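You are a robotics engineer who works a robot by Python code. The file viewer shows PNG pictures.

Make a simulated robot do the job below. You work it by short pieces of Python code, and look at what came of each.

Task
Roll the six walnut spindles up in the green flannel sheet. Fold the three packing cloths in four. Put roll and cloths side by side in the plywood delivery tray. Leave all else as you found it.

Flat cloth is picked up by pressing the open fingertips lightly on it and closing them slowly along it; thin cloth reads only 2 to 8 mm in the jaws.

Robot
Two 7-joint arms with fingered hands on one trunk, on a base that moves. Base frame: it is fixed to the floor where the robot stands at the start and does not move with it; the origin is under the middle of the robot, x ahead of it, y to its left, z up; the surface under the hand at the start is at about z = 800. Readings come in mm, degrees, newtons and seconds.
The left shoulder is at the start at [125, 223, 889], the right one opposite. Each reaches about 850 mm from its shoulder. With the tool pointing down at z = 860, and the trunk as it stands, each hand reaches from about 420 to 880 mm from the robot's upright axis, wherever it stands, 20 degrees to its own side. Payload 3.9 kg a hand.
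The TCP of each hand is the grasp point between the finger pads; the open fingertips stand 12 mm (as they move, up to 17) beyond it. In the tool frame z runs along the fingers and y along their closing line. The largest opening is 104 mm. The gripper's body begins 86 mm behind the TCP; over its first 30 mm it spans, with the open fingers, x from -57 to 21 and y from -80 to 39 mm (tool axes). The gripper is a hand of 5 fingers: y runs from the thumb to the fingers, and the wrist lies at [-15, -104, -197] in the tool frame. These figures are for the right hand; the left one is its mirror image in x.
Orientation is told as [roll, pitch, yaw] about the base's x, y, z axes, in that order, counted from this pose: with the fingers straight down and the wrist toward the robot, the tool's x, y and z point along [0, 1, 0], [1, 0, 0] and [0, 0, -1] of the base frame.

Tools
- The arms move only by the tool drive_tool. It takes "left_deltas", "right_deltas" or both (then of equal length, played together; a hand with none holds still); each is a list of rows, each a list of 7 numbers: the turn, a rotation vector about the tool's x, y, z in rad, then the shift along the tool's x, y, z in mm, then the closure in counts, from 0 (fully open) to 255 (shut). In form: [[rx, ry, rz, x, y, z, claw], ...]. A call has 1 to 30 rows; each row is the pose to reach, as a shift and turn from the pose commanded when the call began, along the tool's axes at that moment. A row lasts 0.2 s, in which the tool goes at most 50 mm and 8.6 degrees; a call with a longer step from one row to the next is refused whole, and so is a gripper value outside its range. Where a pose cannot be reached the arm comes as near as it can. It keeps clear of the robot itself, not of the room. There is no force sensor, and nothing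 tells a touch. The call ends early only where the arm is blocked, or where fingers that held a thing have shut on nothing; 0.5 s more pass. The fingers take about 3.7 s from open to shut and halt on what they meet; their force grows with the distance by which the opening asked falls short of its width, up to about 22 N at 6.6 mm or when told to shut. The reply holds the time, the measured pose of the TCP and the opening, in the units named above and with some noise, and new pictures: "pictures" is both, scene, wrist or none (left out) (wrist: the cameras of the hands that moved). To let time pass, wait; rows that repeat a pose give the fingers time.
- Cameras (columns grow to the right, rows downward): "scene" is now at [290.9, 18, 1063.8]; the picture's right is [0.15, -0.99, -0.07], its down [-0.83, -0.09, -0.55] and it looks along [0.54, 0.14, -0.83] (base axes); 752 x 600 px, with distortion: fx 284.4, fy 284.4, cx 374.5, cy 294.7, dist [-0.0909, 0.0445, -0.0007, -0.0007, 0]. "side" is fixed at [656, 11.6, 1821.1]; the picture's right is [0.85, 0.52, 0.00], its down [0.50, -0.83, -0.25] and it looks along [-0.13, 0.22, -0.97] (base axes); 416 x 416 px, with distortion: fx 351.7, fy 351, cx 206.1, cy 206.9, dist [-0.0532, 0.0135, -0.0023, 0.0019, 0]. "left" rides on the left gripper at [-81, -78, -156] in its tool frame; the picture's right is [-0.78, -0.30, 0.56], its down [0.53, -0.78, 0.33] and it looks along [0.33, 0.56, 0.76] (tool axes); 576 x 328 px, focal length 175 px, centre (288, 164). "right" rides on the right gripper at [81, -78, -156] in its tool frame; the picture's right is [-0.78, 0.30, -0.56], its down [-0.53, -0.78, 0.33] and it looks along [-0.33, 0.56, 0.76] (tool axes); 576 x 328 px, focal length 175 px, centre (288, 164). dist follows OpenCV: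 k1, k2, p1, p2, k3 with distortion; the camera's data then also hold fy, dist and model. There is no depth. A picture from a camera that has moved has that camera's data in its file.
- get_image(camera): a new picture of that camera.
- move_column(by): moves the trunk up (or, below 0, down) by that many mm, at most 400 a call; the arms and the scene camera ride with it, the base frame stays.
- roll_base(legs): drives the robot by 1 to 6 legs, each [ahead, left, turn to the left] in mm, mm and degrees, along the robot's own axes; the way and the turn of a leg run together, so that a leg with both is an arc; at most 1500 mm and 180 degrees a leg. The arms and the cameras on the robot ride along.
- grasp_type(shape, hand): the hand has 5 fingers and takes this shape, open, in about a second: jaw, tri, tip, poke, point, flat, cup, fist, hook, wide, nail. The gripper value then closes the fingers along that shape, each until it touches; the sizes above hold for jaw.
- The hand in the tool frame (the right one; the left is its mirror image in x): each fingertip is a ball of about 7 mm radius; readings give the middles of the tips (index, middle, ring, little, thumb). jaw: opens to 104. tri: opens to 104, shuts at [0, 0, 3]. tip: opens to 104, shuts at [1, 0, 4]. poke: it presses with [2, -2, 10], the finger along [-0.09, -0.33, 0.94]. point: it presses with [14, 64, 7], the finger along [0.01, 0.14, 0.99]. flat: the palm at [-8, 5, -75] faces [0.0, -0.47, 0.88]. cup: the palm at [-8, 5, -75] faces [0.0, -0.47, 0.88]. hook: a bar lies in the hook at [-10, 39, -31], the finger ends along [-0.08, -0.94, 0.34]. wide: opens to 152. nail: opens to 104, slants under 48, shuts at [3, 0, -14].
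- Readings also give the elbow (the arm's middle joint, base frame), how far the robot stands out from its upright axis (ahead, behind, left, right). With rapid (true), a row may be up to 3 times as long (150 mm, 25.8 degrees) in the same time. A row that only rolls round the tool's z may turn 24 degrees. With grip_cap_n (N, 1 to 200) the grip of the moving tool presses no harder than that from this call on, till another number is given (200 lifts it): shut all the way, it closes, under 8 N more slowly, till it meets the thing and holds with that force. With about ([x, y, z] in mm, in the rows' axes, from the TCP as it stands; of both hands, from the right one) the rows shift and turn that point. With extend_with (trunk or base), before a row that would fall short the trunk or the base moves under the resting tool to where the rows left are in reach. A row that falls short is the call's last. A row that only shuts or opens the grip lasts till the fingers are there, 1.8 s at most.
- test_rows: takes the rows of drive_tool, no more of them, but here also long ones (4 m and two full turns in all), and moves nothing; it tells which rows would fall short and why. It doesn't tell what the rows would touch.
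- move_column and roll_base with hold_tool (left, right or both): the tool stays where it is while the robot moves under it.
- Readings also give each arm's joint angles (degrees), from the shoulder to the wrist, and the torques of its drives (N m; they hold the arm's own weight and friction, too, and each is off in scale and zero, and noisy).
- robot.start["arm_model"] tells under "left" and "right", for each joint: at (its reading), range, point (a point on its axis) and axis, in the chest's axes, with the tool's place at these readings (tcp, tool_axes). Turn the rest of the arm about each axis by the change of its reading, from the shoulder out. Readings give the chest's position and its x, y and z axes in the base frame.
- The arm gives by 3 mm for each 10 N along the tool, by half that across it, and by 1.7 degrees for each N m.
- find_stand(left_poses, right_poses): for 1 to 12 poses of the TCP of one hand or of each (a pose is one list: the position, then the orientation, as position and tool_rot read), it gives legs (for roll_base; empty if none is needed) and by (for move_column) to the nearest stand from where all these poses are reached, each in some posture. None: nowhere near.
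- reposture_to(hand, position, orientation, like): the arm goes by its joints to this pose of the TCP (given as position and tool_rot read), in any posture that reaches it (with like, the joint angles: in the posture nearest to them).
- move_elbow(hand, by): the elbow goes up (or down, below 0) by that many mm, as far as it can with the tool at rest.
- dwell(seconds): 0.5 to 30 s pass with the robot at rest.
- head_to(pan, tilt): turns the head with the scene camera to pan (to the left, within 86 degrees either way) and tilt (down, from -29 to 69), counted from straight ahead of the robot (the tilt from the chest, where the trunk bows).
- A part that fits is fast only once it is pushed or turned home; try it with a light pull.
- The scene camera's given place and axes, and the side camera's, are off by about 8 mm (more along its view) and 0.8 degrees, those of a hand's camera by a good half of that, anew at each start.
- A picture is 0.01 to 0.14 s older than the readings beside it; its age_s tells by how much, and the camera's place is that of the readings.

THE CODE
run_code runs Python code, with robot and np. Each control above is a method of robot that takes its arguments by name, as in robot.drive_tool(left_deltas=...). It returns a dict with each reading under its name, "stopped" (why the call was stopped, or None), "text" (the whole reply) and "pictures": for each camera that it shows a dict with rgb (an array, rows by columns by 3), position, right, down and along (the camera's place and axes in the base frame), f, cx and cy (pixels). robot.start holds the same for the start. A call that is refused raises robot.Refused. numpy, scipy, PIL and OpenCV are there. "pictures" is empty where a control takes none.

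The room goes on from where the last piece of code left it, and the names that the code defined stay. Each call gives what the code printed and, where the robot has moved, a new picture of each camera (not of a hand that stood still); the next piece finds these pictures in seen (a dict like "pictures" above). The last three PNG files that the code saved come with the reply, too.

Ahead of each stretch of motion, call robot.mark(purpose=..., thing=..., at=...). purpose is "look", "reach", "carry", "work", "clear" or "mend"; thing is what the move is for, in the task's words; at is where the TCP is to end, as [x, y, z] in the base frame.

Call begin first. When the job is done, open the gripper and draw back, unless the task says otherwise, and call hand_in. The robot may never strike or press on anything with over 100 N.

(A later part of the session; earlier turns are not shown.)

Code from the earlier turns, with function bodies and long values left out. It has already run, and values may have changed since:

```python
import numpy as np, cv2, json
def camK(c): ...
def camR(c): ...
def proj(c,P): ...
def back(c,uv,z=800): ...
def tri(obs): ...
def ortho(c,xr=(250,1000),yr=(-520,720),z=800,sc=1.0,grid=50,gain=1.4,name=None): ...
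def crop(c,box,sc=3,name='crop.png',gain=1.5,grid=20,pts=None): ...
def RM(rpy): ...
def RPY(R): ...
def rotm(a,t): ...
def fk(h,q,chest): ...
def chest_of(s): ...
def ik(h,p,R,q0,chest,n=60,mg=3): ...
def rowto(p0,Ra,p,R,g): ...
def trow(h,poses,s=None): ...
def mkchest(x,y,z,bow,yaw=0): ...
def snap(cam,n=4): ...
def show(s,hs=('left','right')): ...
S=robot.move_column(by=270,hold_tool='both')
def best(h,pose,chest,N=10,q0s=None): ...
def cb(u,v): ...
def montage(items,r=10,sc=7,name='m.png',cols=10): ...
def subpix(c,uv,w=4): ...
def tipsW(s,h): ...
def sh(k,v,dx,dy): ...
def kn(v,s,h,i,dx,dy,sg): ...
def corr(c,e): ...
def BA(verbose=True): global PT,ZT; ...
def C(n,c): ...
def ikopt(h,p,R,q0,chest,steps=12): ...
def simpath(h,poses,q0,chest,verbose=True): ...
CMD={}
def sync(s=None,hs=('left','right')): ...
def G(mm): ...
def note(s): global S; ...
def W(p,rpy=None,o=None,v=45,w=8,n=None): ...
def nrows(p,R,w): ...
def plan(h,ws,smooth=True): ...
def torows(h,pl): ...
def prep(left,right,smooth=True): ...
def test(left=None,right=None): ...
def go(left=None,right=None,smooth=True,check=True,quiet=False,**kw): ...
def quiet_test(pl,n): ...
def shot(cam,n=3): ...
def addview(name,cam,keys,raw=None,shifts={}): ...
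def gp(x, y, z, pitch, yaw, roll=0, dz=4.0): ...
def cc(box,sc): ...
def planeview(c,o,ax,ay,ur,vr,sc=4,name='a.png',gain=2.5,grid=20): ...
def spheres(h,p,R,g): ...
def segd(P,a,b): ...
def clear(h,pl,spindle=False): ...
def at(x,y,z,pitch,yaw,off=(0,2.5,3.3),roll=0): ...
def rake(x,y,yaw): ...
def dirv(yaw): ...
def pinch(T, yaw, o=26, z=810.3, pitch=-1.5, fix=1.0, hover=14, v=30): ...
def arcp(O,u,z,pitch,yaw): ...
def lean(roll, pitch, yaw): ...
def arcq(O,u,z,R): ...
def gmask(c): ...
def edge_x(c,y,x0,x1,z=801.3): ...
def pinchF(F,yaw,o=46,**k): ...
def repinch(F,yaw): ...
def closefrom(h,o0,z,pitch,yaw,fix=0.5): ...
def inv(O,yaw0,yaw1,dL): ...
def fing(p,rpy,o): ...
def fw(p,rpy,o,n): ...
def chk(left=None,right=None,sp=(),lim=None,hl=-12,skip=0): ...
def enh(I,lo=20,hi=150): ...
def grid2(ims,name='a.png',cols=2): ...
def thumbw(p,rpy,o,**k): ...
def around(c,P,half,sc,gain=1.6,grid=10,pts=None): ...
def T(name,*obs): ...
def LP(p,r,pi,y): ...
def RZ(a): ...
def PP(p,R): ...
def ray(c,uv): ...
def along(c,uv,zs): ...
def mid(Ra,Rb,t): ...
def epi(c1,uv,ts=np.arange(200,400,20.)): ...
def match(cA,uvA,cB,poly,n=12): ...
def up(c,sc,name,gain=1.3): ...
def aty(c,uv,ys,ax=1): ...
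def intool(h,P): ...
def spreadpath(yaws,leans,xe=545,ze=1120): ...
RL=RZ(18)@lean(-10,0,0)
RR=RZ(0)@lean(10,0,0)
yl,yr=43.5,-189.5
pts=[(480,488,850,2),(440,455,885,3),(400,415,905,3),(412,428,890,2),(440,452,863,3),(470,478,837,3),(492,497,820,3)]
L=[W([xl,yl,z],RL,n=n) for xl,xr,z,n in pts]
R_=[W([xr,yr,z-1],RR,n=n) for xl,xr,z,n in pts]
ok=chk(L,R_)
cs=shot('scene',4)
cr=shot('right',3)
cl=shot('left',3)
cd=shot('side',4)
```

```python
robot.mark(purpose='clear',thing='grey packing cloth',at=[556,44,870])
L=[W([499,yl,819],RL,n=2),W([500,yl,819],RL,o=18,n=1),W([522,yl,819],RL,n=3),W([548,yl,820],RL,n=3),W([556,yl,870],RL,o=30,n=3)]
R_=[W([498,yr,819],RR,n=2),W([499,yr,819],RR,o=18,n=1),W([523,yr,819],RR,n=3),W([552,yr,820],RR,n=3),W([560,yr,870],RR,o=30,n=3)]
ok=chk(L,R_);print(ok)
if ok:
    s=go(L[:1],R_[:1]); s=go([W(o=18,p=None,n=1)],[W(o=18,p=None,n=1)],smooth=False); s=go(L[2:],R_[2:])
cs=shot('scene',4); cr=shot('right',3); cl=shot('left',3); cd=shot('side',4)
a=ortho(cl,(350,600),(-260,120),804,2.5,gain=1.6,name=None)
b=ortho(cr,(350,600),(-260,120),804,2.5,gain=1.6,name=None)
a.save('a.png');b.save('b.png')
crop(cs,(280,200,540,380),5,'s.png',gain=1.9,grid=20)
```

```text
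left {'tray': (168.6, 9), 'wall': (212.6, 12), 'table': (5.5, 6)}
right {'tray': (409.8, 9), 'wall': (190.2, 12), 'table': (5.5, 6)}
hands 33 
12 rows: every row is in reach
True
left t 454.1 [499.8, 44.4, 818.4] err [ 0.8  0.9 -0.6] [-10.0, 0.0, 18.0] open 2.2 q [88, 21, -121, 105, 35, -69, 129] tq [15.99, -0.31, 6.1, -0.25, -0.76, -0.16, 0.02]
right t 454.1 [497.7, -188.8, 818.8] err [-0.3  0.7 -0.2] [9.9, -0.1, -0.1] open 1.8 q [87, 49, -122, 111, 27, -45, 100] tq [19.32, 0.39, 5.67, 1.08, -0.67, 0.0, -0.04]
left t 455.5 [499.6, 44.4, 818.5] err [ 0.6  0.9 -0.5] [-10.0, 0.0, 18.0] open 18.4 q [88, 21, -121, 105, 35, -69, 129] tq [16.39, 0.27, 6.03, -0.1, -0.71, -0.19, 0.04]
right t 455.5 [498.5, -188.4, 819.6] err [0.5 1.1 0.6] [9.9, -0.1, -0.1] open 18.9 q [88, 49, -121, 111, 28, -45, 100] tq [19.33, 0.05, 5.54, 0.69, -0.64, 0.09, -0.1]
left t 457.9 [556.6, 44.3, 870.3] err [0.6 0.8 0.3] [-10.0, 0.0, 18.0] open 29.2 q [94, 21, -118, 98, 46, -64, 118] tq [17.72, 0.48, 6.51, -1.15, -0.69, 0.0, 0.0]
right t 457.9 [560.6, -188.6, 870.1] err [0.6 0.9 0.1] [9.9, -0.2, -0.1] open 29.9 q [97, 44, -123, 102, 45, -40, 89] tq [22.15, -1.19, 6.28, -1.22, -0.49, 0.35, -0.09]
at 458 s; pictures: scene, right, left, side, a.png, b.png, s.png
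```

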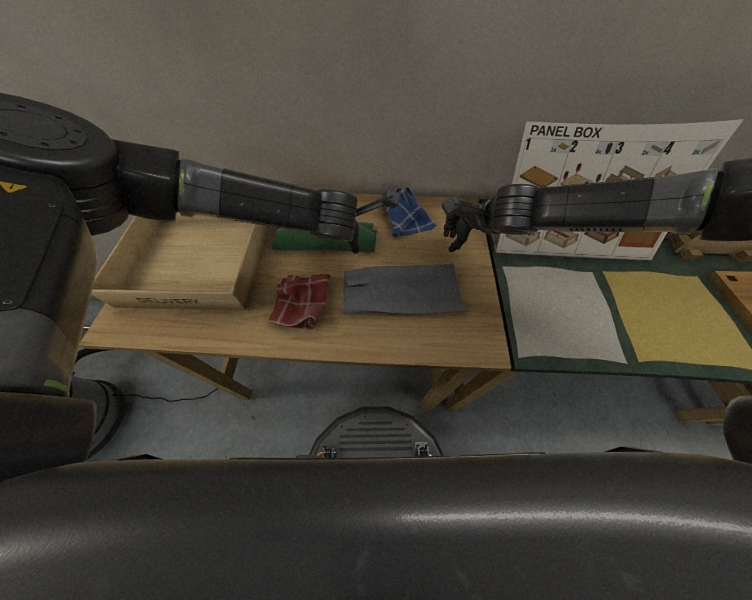

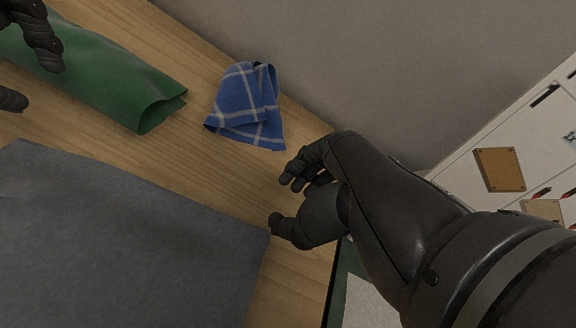

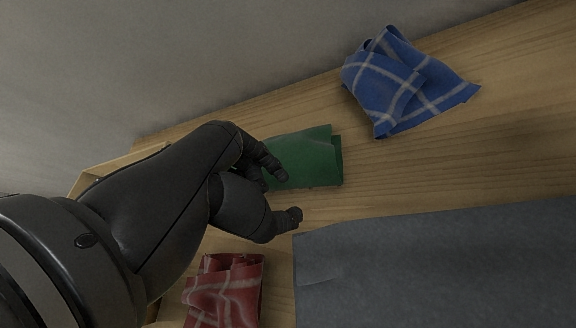

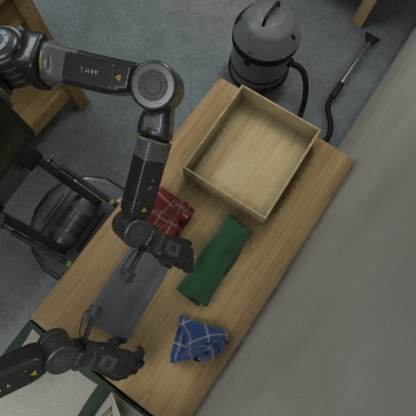

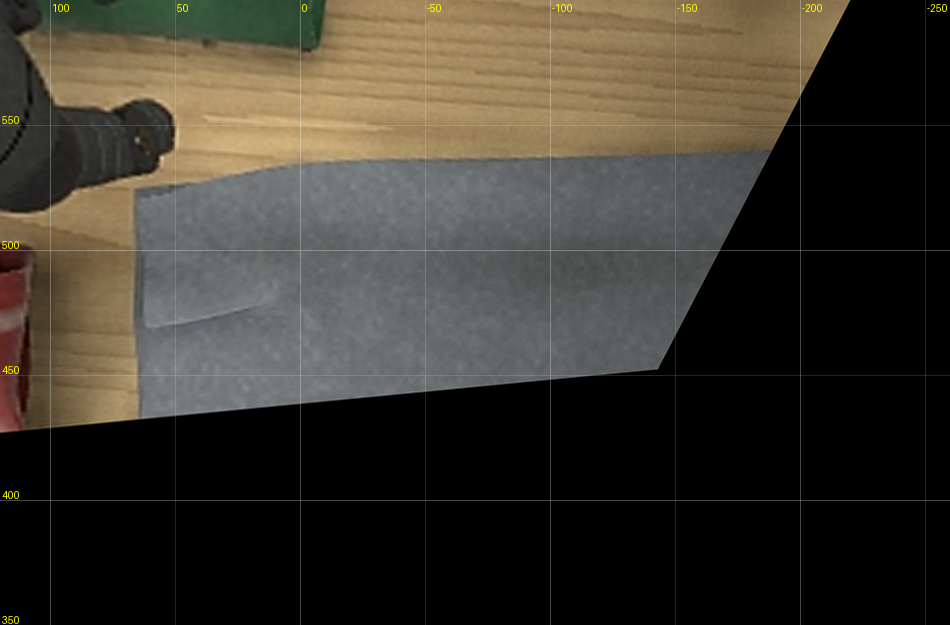

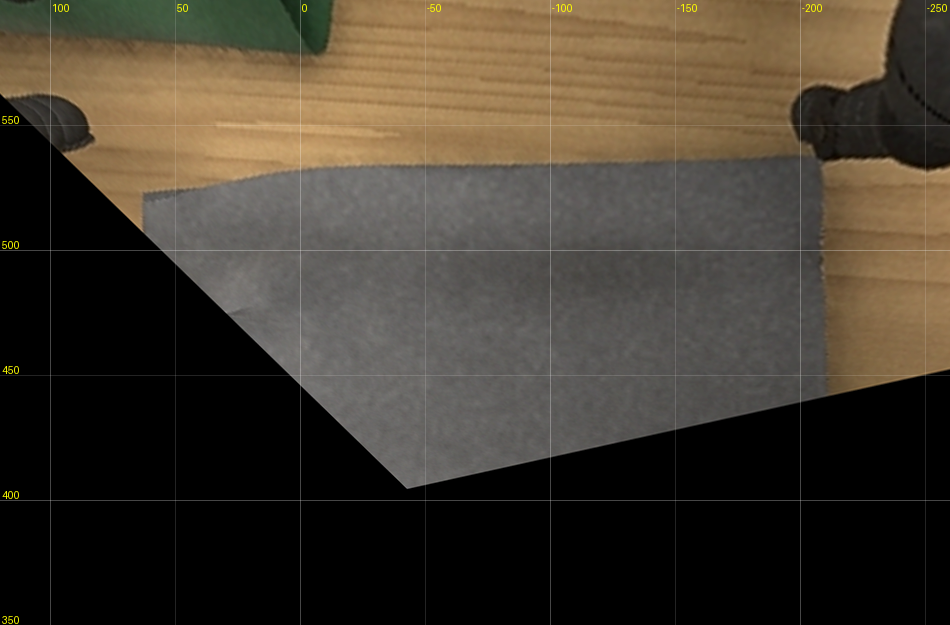

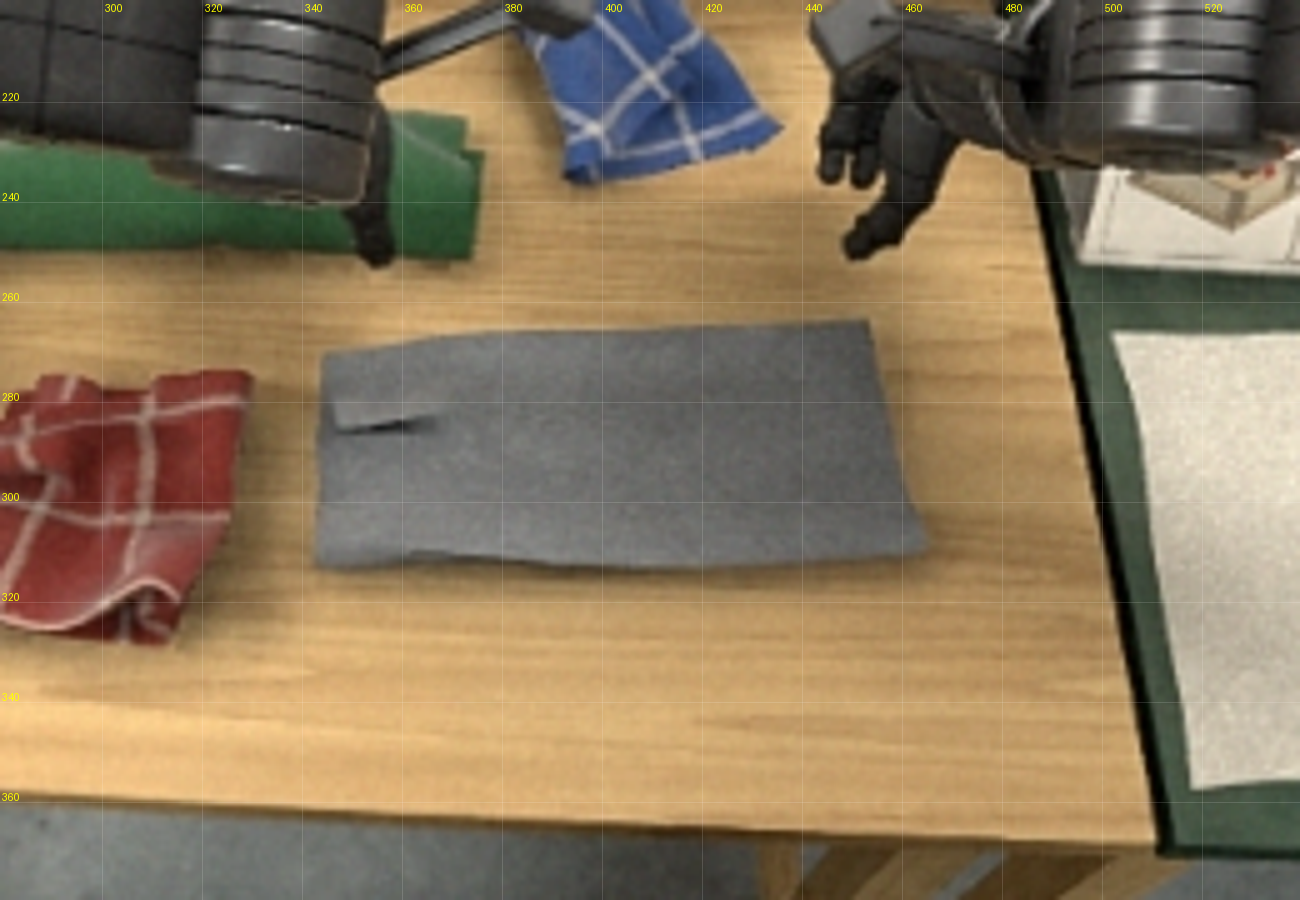

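```python
print(back(cs,[(344,270),(453,264),(465,310),(343,312),(400,265),(400,313)],804).round(0))
```

```text
[[ 524.   66.  804.]
 [ 540. -209.  804.]
 [ 409. -217.  804.]
 [ 407.   63.  804.]
 [ 538.  -74.  804.]
 [ 403.  -66.  804.]]
at 458 s; pictures: none, as the robot has not moved
```

```python
dR,cR=pinch((516,-201),92,o=34,z=811.7,pitch=-0.6,fix=1.0,hover=16)
dL,cL=pinch((425,-157),-88,o=34,z=811.7,pitch=-0.6,fix=0.0,hover=16)
dR[0]['n']=14;dL[0]['n']=14;dR[1]['n']=3;dL[1]['n']=3
eR=cR[-1]['p'].copy();eL=cL[-1]['p'].copy();print(eL,eR)
RLf=RM([0,-0.6,-88]);RRf=RM([0,-0.6,92])
def foldpath(e,Rf,dxs):
    return [W(e+[dx,dy,dz],Rf,n=n) for (dy,dz,n),dx in zip([(22,30,3),(80,78,4),(125,45,3),(168,10,3)],dxs)]
fL=foldpath(eL,RLf,[0,-1,-2,-3]);fR=foldpath(eR,RRf,[0,-3,-6,-9])
print(chk(dL+cL+fL,dR+cR+fR))
```

```text
[ 425.20939698 -162.99634496  811.7       ] [ 514.49932164 -158.02619444  811.7       ]
left {'tray': (174.1, 39), 'wall': (215.5, 1), 'table': (0.1, 23)}
right {'tray': (235.5, 39), 'wall': (185.7, 3), 'table': (0.1, 23)}
hands 0 
39 rows: every row is in reach
True
at 458 s; pictures: scene, side
```

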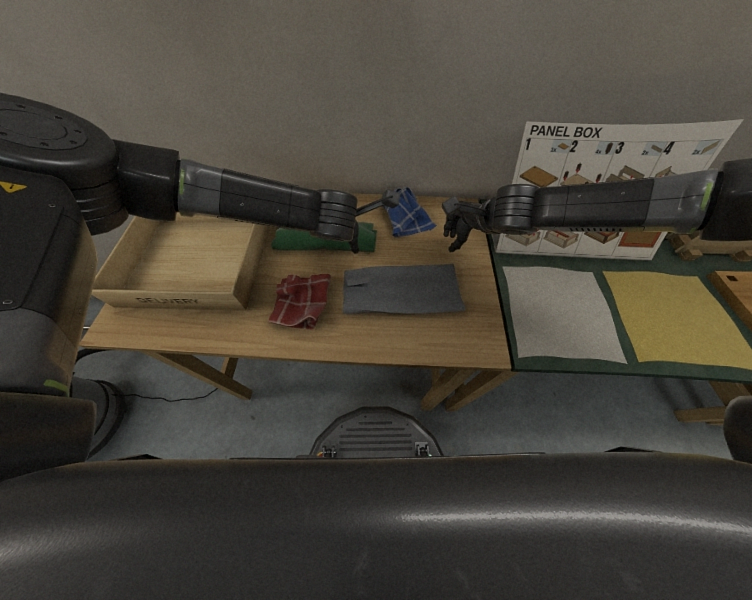

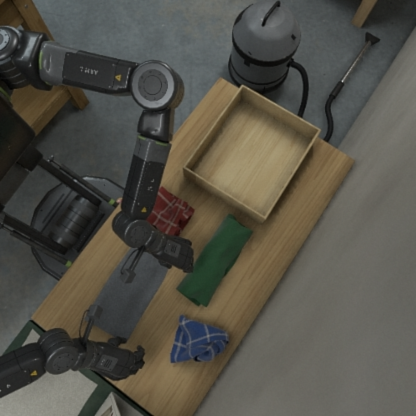

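```python
def hd(pl,Rl,pr,Rr,ol=0,or_=0):
    a,ra=spheres('left',np.array(pl,float),Rl,G(ol));b,rb=spheres('right',np.array(pr,float),Rr,G(or_))
    D=np.linalg.norm(a[:,None]-b[None],axis=2)-ra[:,None]-rb[None];i,j=np.unravel_index(D.argmin(),D.shape)
    return round(D.min(),1),i,j,len(ra)
for yl_,yr_ in [(-88,92),(-95,92),(-80,92),(-88,100),(-88,85),(-95,100),(-80,100),(-95,85)]:
    for sp in (89,97):
        print(yl_,yr_,sp,hd([421,-163,812],RM([0,0,yl_]),[421+sp,-158,812],RM([0,0,yr_])),hd([421,-181,812],RM([0,0,yl_]),[421+sp,-176,812],RM([0,0,yr_]),34,34))
```

```text
-88 92 89 (np.float64(6.9), np.int64(36), np.int64(30), 43) (np.float64(6.9), np.int64(36), np.int64(30), 43)
-88 92 97 (np.float64(14.5), np.int64(36), np.int64(30), 43) (np.float64(14.5), np.int64(36), np.int64(30), 43)
-95 92 89 (np.float64(6.1), np.int64(37), np.int64(30), 43) (np.float64(6.1), np.int64(37), np.int64(30), 43)
-95 92 97 (np.float64(13.4), np.int64(37), np.int64(30), 43) (np.float64(13.4), np.int64(37), np.int64(30), 43)
-80 92 89 (np.float64(5.3), np.int64(36), np.int64(30), 43) (np.float64(5.3), np.int64(36), np.int64(30), 43)
-80 92 97 (np.float64(13.2), np.int64(36), np.int64(30), 43) (np.float64(13.2), np.int64(36), np.int64(30), 43)
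-88 100 89 (np.float64(6.0), np.int64(36), np.int64(30), 43) (np.float64(6.0), np.int64(36), np.int64(30), 43)
-88 100 97 (np.float64(13.7), np.int64(36), np.int64(30), 43) (np.float64(13.7), np.int64(36), np.int64(30), 43)
-88 85 89 (np.float64(6.8), np.int64(36), np.int64(31), 43) (np.float64(6.8), np.int64(36), np.int64(31), 43)
-88 85 97 (np.float64(14.1), np.int64(36), np.int64(31), 43) (np.float64(14.1), np.int64(36), np.int64(31), 43)
-95 100 89 (np.float64(5.7), np.int64(37), np.int64(30), 43) (np.float64(5.7), np.int64(37), np.int64(30), 43)
-95 100 97 (np.float64(13.1), np.int64(37), np.int64(30), 43) (np.float64(13.1), np.int64(37), np.int64(30), 43)
-80 100 89 (np.float64(4.5), np.int64(36), np.int64(30), 43) (np.float64(4.5), np.int64(36), np.int64(30), 43)
-80 100 97 (np.float64(12.4), np.int64(36), np.int64(30), 43) (np.float64(12.4), np.int64(36), np.int64(30), 43)
-95 85 89 (np.float64(6.5), np.int64(36), np.int64(31), 43) (np.float64(6.5), np.int64(36), np.int64(31), 43)
-95 85 97 (np.float64(13.9), np.int64(36), np.int64(31), 43) (np.float64(13.9), np.int64(36), np.int64(31), 43)
at 458 s; pictures: none, as the robot has not moved
```

```python
robot.mark(purpose='reach',thing='grey packing cloth, its right end',at=[422,-163,812])
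s=robot.grasp_type(shape='jaw',hand='left');note(s);CMD['left'][2]=0
dR,cR=pinch((520,-201),92,o=34,z=811.7,pitch=-0.6,fix=1.0,hover=16)
dL,cL=pinch((422,-157),-88,o=34,z=811.7,pitch=-0.6,fix=0.0,hover=16)
dR[0]['n']=14;dL[0]['n']=14;dR[1]['n']=3;dL[1]['n']=3
preL=[W([470,-60,872],RM([-3,0,-35]),o=60,n=7)];dL[0]['n']=7
if chk(preL+dL+cL,dR+cR):
    s=go(preL+dL,dR)
    print(tipsW(S,'left').round(1));print(tipsW(S,'right').round(1))
    s=go(cL,cR,smooth=False,grip_cap_n=200)
    print(S['left_fingertips'],S['right_fingertips'])
cs=shot('scene',3); cr=shot('right',3); cl=shot('left',3)
a=crop(cl,(190,110,400,270),3.5,None,gain=2.0,grid=20)
b=crop(cr,(180,110,390,270),3.5,None,gain=2.0,grid=20)
c_=crop(cs,(330,220,500,340),4.3,None,gain=2.0,grid=20)
grid2([a,b,c_],'g.png')
```

```text
left {'tray': (180.8, 1), 'wall': (195.2, 1), 'table': (0.1, 23)}
right {'tray': (402.6, 26), 'wall': (184.9, 3), 'table': (0.1, 23)}
hands 7 
26 rows: every row is in reach
left t 463.1 [423.9, -181.5, 813.1] err [ 1.  -0.   1.4] [0.0, -0.9, -88.0] open 35.5 q [84, -1, -116, 78, 97, -26, -14] tq [15.59, -0.8, 6.0, -0.87, -0.03, 0.64, -0.02]
right t 463.1 [519.4, -175.2, 813.7] err [0.3 1.3 2. ] [-0.1, -0.5, 92.0] open 34.2 q [76, 41, -99, 75, 123, -52, -76] tq [20.74, 0.54, 4.52, 0.24, 0.28, 0.16, -0.04]
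[[ 418.3 -205.8  809.5]
 [ 436.5 -205.1  809.4]
 [ 452.1 -204.8  811.8]
 [ 468.3 -206.4  825.4]
 [ 423.5 -155.7  809.8]]
[[ 512.4 -151.7  809.9]
 [ 529.7 -151.2  809.3]
 [ 546.6 -149.5  814. ]
 [ 560.2 -148.1  825.7]
 [ 522.2 -200.3  810.3]]
left t 465.3 [423.3, -163.7, 813.9] err [ 1.1 -0.7  2.2] [0.1, -1.0, -88.0] open 0.0 q [85, 2, -117, 81, 97, -25, -14] tq [14.9, 0.44, 4.67, -0.97, -0.06, 0.14, -0.03]
right t 465.3 [518.6, -157.3, 813.6] err [0.1 0.7 1.9] [0.0, -0.6, 91.9] open 7.7 q [76, 39, -99, 76, 122, -51, -74] tq [21.64, 0.57, 5.0, 0.67, 0.26, 0.33, -0.14]
[[-7.0, 1.4, 3.8], [11.2, 4.1, 3.2], [26.6, -0.4, 0.0], [42.3, 1.5, -12.1], [0.2, -11.7, 3.9]] [[5.1, 13.7, 4.4], [-11.1, 10.5, 3.3], [-27.6, 6.0, 0.5], [-43.0, 9.5, -12.3], [2.1, -1.4, -1.2]]
at 466 s; pictures: scene, right, left, side, g.png
```

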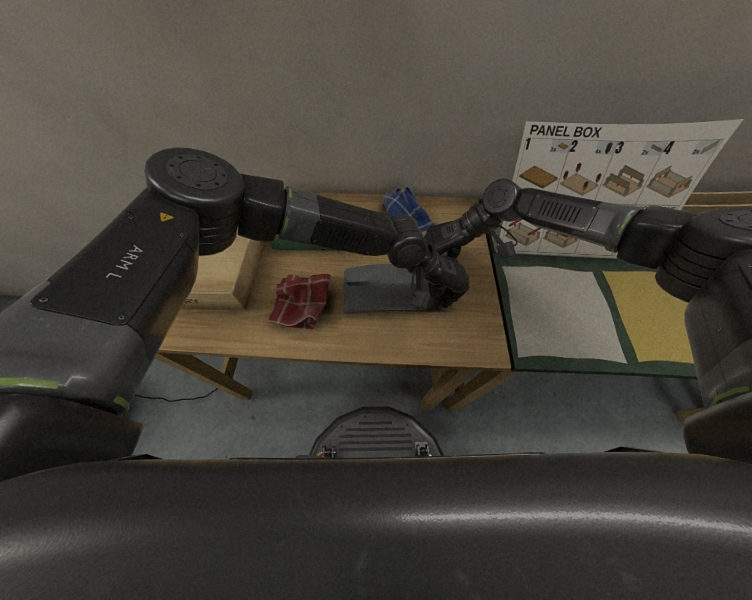

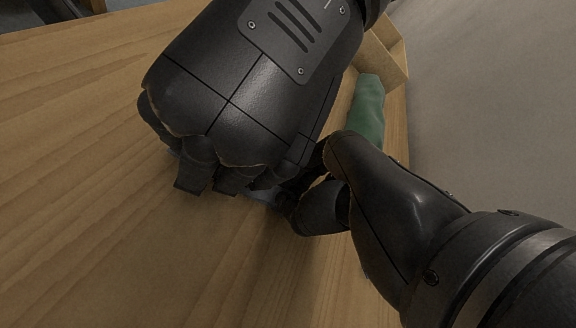

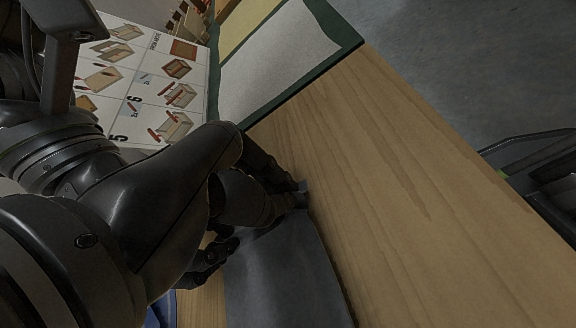

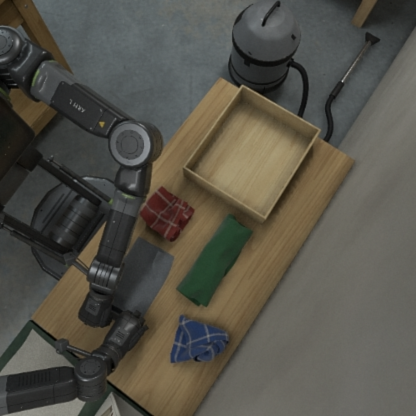

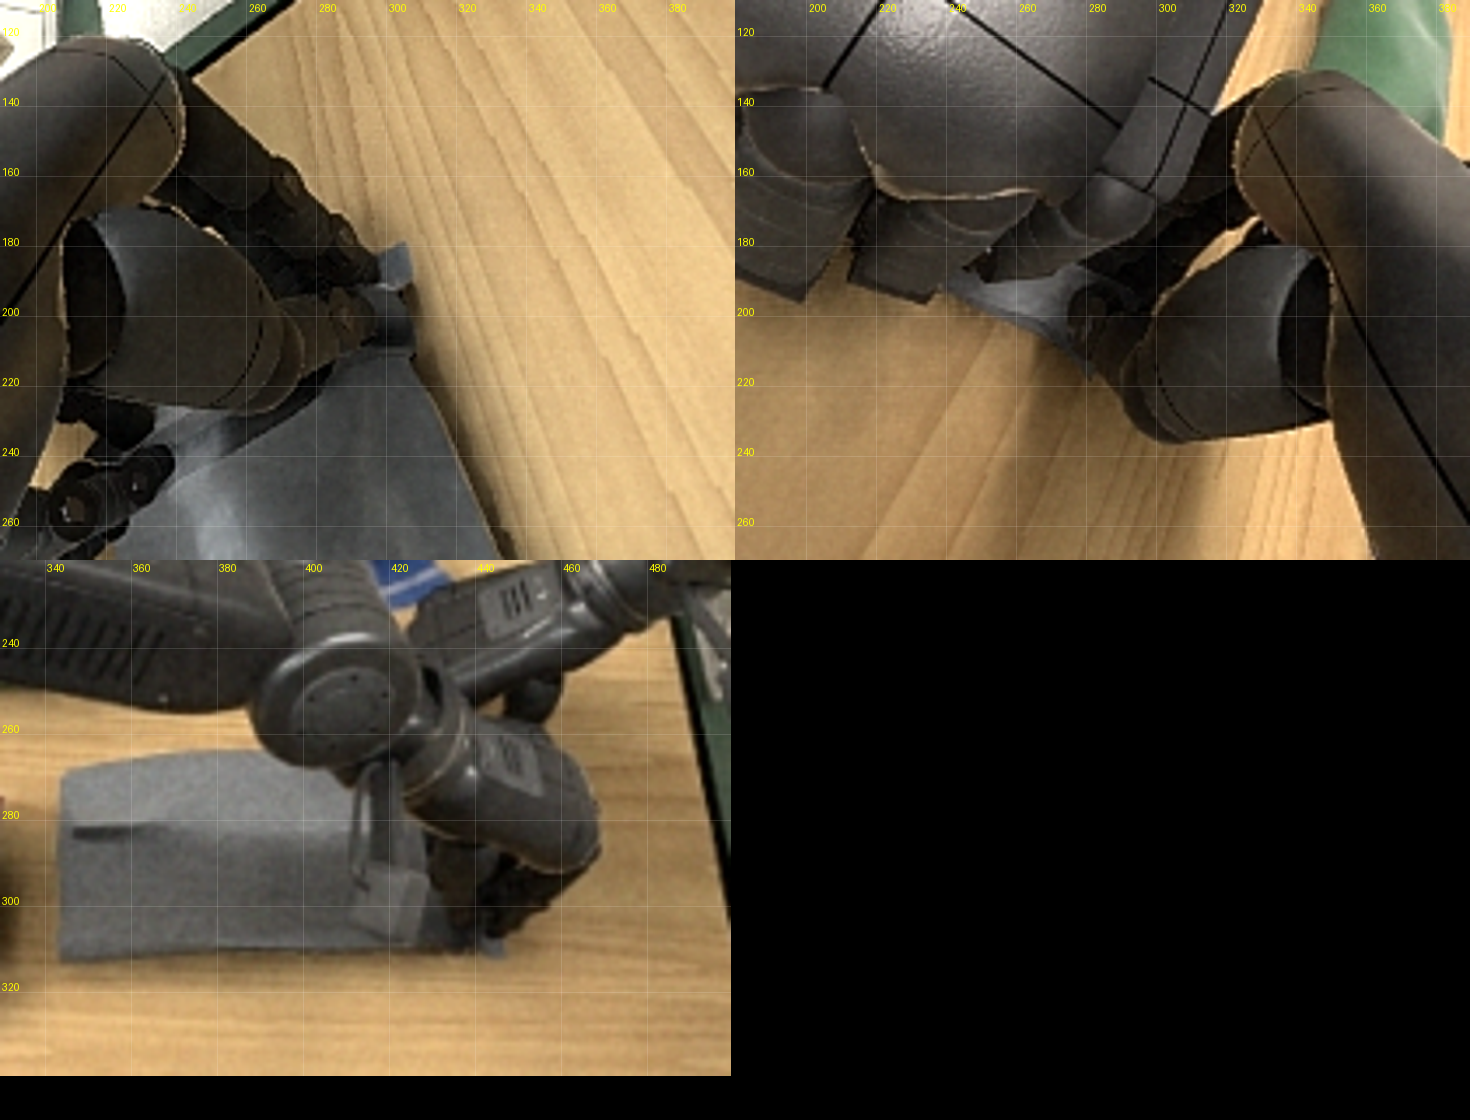

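```python
robot.mark(purpose='work',thing='grey packing cloth, second fold',at=[420,10,821])
eR=CMD['right'][0].copy();eL=CMD['left'][0].copy()
L=[W(eL+[0,4,12],RLf,n=2),W(eL+[-0.5,30,42],RLf,n=3)];R_=[W(eR+[0,4,12],RRf,n=2),W(eR+[-0.5,30,42],RRf,n=3)]
s=go(L,R_)
print(S['left_fingertips'],S['right_fingertips'])
cs=shot('scene',3); cr=shot('right',3); cl=shot('left',3);cd=shot('side',3)
a=crop(cl,(190,110,400,310),3.5,None,gain=2.0,grid=20)
b=crop(cr,(180,110,390,310),3.5,None,gain=2.0,grid=20)
c_=crop(cs,(330,220,500,340),4.3,None,gain=2.0,grid=20)
d_=crop(cd,(70,220,190,350),5,None,gain=1.6,grid=20)
grid2([a,b,c_,d_],'g.png')
```

```text
left t 467.4 [422.6, -132.5, 854.2] err [0.9 0.5 0.5] [0.0, -0.9, -88.0] open 0.0 q [90, 8, -116, 90, 97, -27, -11] tq [16.29, -0.61, 7.18, -0.51, 0.29, 0.69, 0.06]
right t 467.4 [517.9, -127.3, 854.0] err [-0.1  0.7  0.3] [0.0, -0.5, 92.0] open 6.8 q [81, 38, -101, 80, 120, -51, -66] tq [24.66, 0.43, 6.44, 0.06, 0.36, 0.59, -0.19]
[[-5.9, 3.8, 3.8], [11.2, 3.2, 4.0], [26.6, -0.4, 0.0], [42.3, 1.5, -12.1], [0.9, -7.8, 3.0]] [[5.7, 13.0, 3.9], [-11.1, 8.4, 2.4], [-27.7, 4.5, 1.2], [-43.1, 7.3, -11.6], [2.9, -1.7, -1.2]]
at 467 s; pictures: scene, right, left, side, g.png
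```

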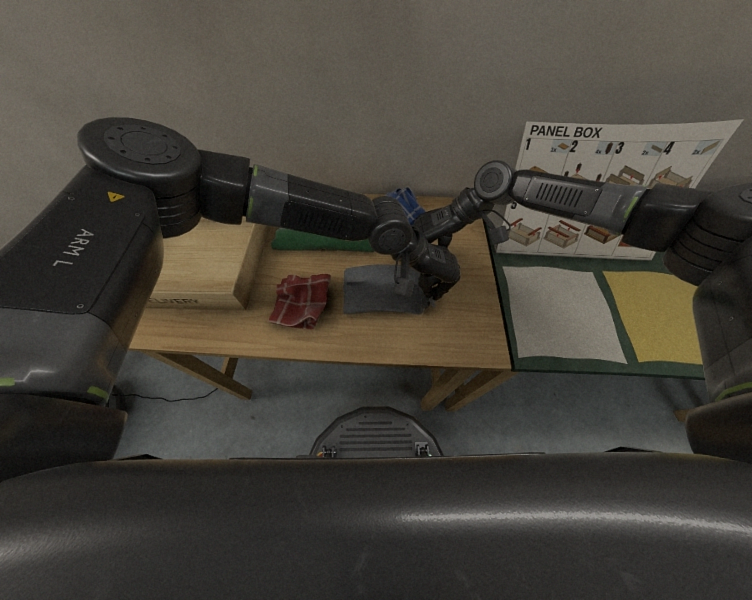

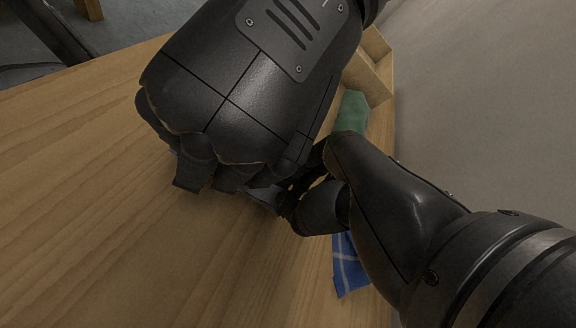

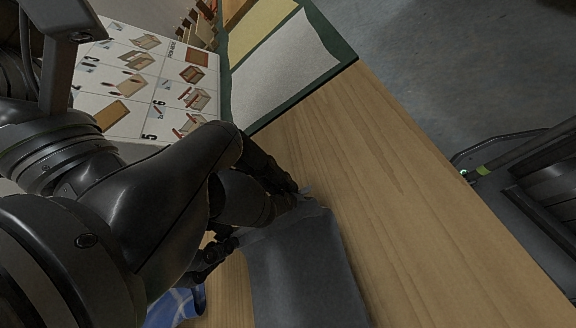

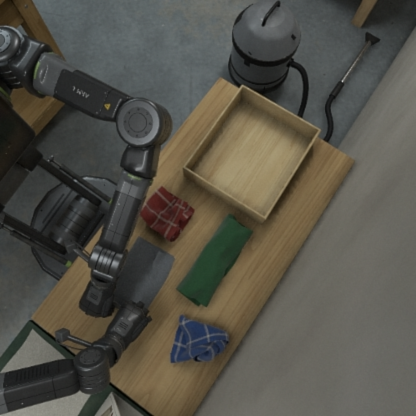

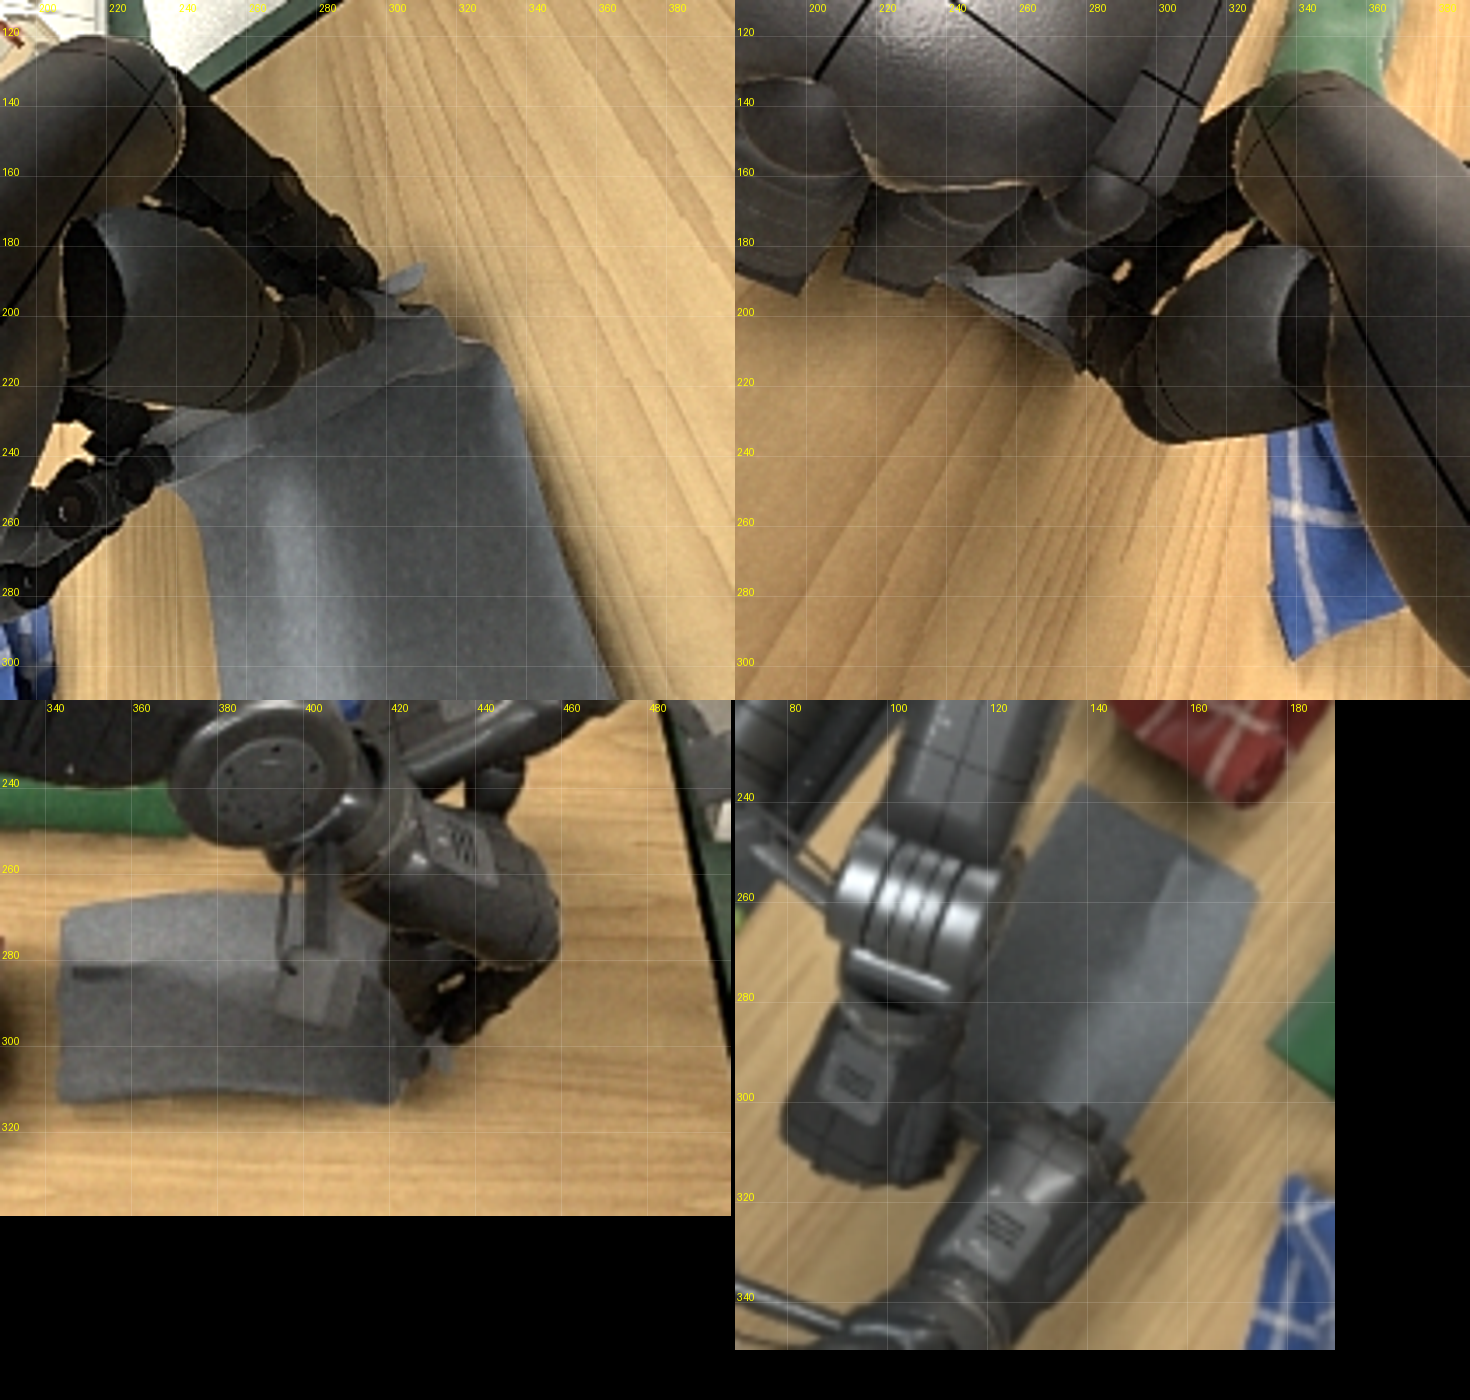

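```python
pts=[(-100,881,2,-1),(-70,897,2,-2),(-40,876,3,-3),(-10,846,3,-4),(12,823,3,-5)]
L=[W([eL[0]+dx,y,z],RLf,n=n) for y,z,n,dx in pts];R_=[W([eR[0]+dx,y+4,z],RRf,n=n) for y,z,n,dx in pts]
if chk(L,R_): s=go(L,R_)
cs=shot('scene',3); cr=shot('right',3); cl=shot('left',3);cd=shot('side',3)
a=crop(cl,(190,90,400,290),3.5,None,gain=2.0,grid=20)
b=crop(cr,(160,110,370,310),3.5,None,gain=2.0,grid=20)
c_=crop(cs,(300,220,470,340),4.3,None,gain=2.0,grid=20)
d_=crop(cd,(90,200,210,330),5,None,gain=1.6,grid=20)
grid2([a,b,c_,d_],'g.png')
```

```text
left {'tray': (169.6, 13), 'wall': (324.7, 1), 'table': (11.4, 13)}
right {'tray': (229.3, 13), 'wall': (209.4, 1), 'table': (11.4, 13)}
hands 13 
13 rows: every row is in reach
left t 471.1 [418.3, 13.2, 823.2] err [1.1 1.2 0.2] [0.0, -0.9, -88.0] open 0.0 q [87, 31, -118, 102, 99, -26, -29] tq [15.05, -0.28, 5.66, 0.42, 0.15, 0.43, 0.09]
right t 471.1 [513.6, 16.3, 822.9] err [ 0.1  0.3 -0.1] [0.0, -0.5, 92.0] open 6.8 q [79, 18, -104, 72, 115, -42, -54] tq [24.78, 0.42, 6.24, 0.46, 0.18, 0.58, -0.12]
at 471 s; pictures: scene, right, left, side, g.png
```

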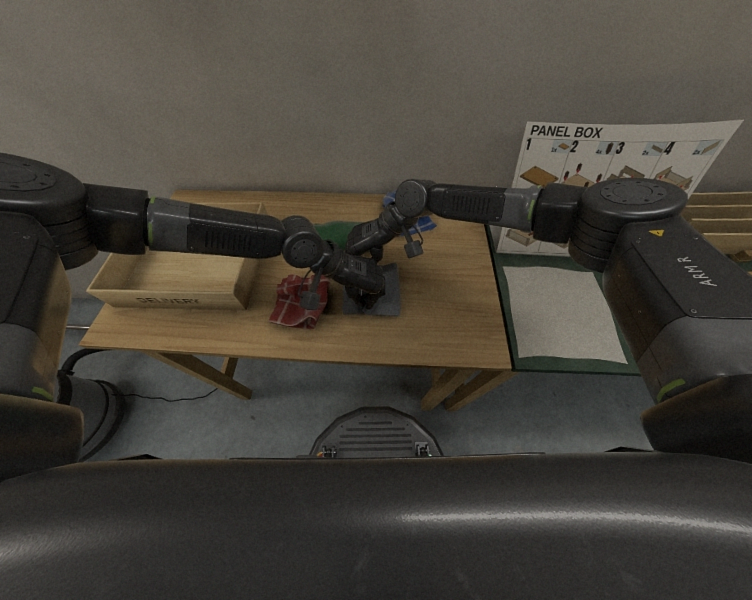

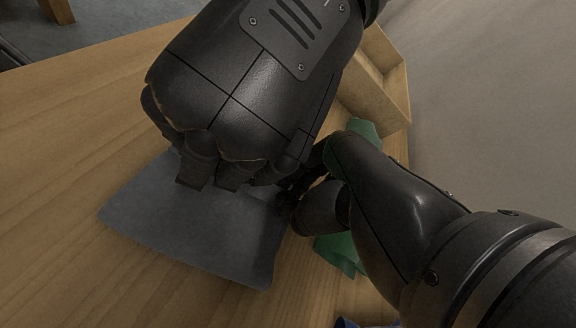

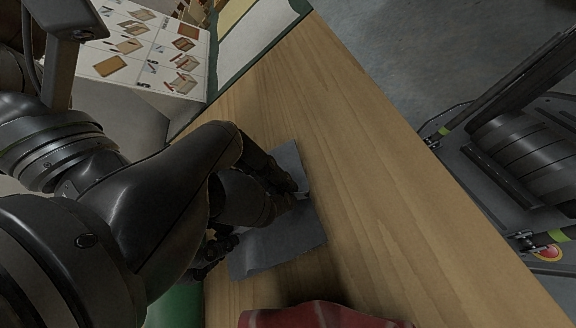

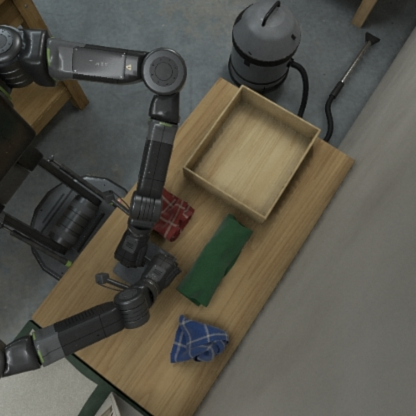

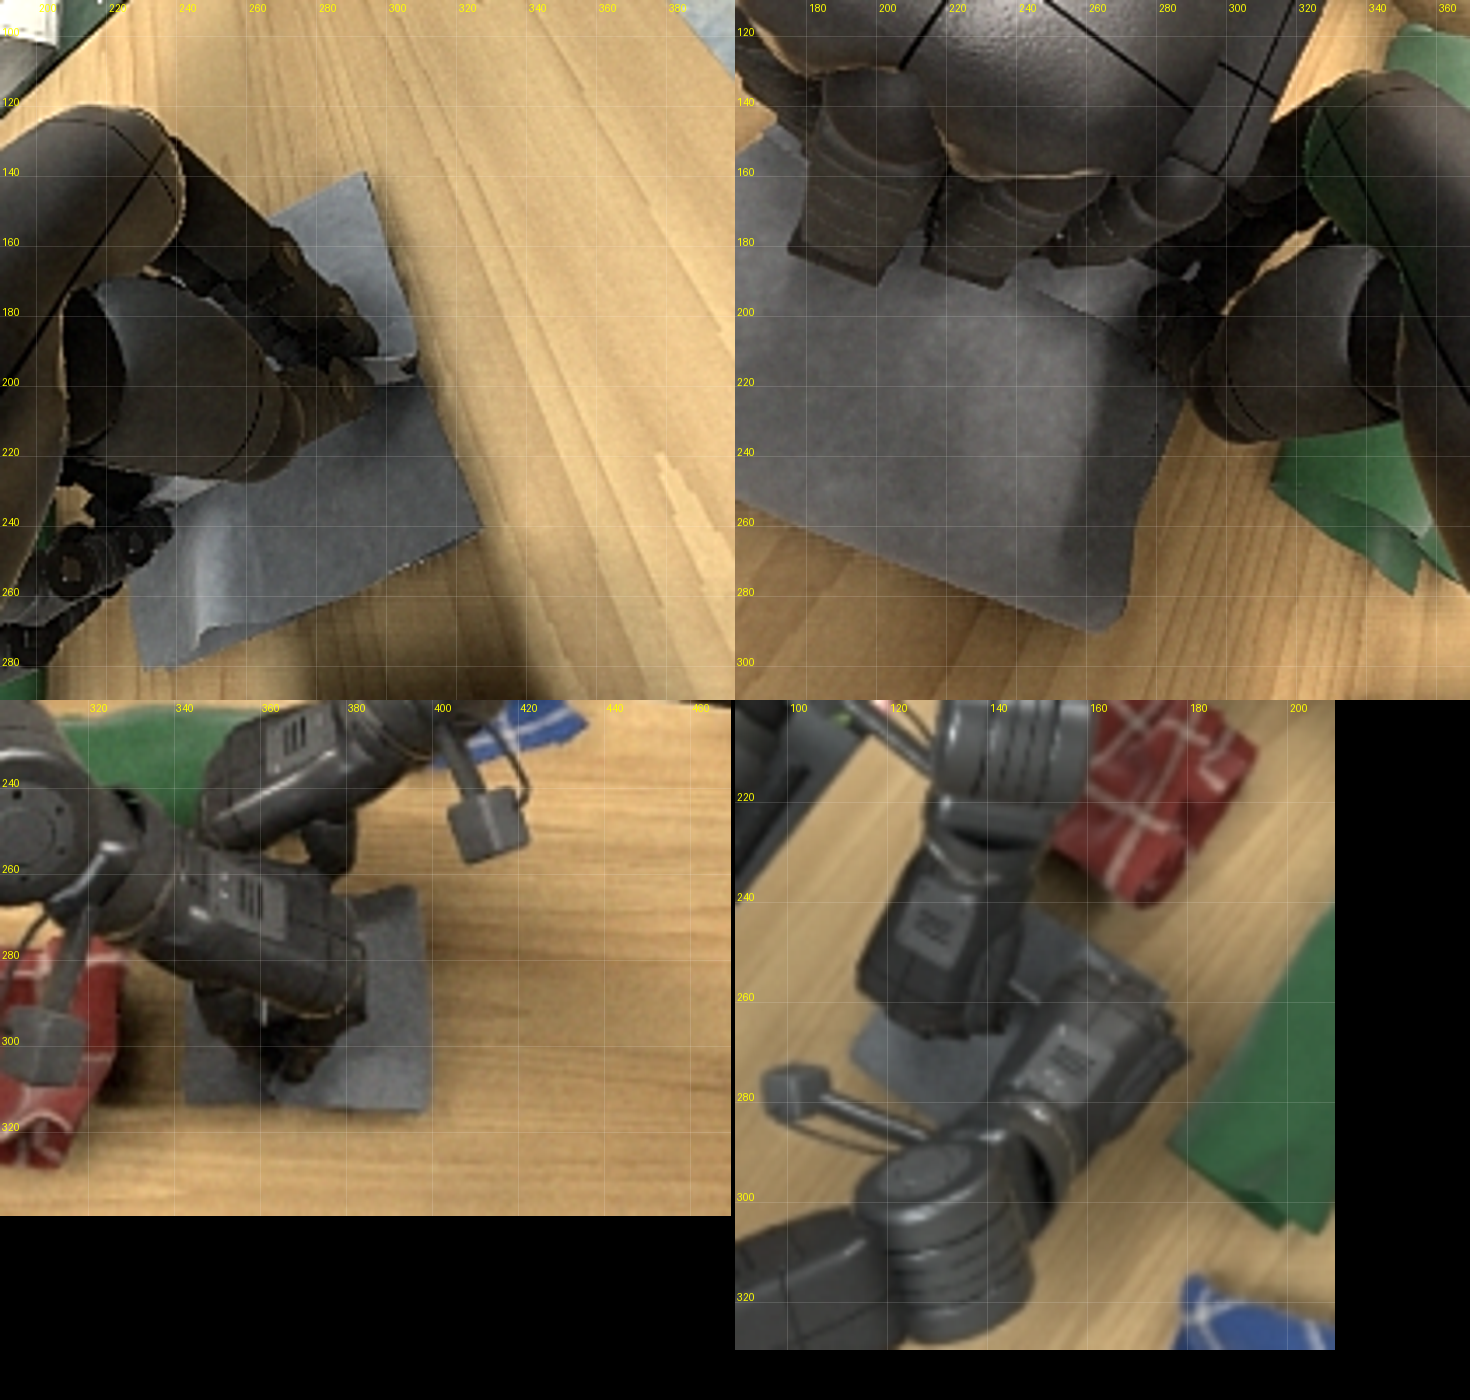

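```python
print(back(cs,[(400,315),(397,263),(342,314)],806).round(0))
robot.mark(purpose='clear',thing='grey packing cloth',at=[417,14,824])
s=go([W(o=40,p=None,n=1)],[W(o=40,p=None,n=1)],smooth=False)
cs=shot('scene',3); cr=shot('right',3); cl=shot('left',3);cd=shot('side',3)
a=crop(cl,(200,120,360,290),4.3,None,gain=2.2,grid=20)
b=crop(cr,(170,130,330,300),4.3,None,gain=2.2,grid=20)
c_=crop(cs,(330,250,410,325),9,None,gain=2.4,grid=20)
d_=crop(cd,(105,225,195,315),7,None,gain=1.6,grid=20)
grid2([a,b,c_,d_],'g.png')
```

```text
[[397. -65. 806.]
 [543. -66. 806.]
 [401.  66. 806.]]
left t 473.0 [418.0, 13.5, 822.5] err [ 0.8  1.5 -0.5] [-0.1, -0.9, -87.9] open 40.5 q [87, 31, -118, 102, 99, -26, -29] tq [15.73, -0.45, 6.69, 0.06, 0.03, 0.8, 0.09]
right t 473.0 [513.8, 16.2, 822.8] err [ 0.3  0.2 -0.2] [0.0, -0.5, 91.9] open 39.8 q [79, 18, -104, 72, 115, -42, -54] tq [25.62, -0.66, 6.28, 0.17, 0.26, 0.59, -0.04]
at 473 s; pictures: scene, right, left, side, g.png
```

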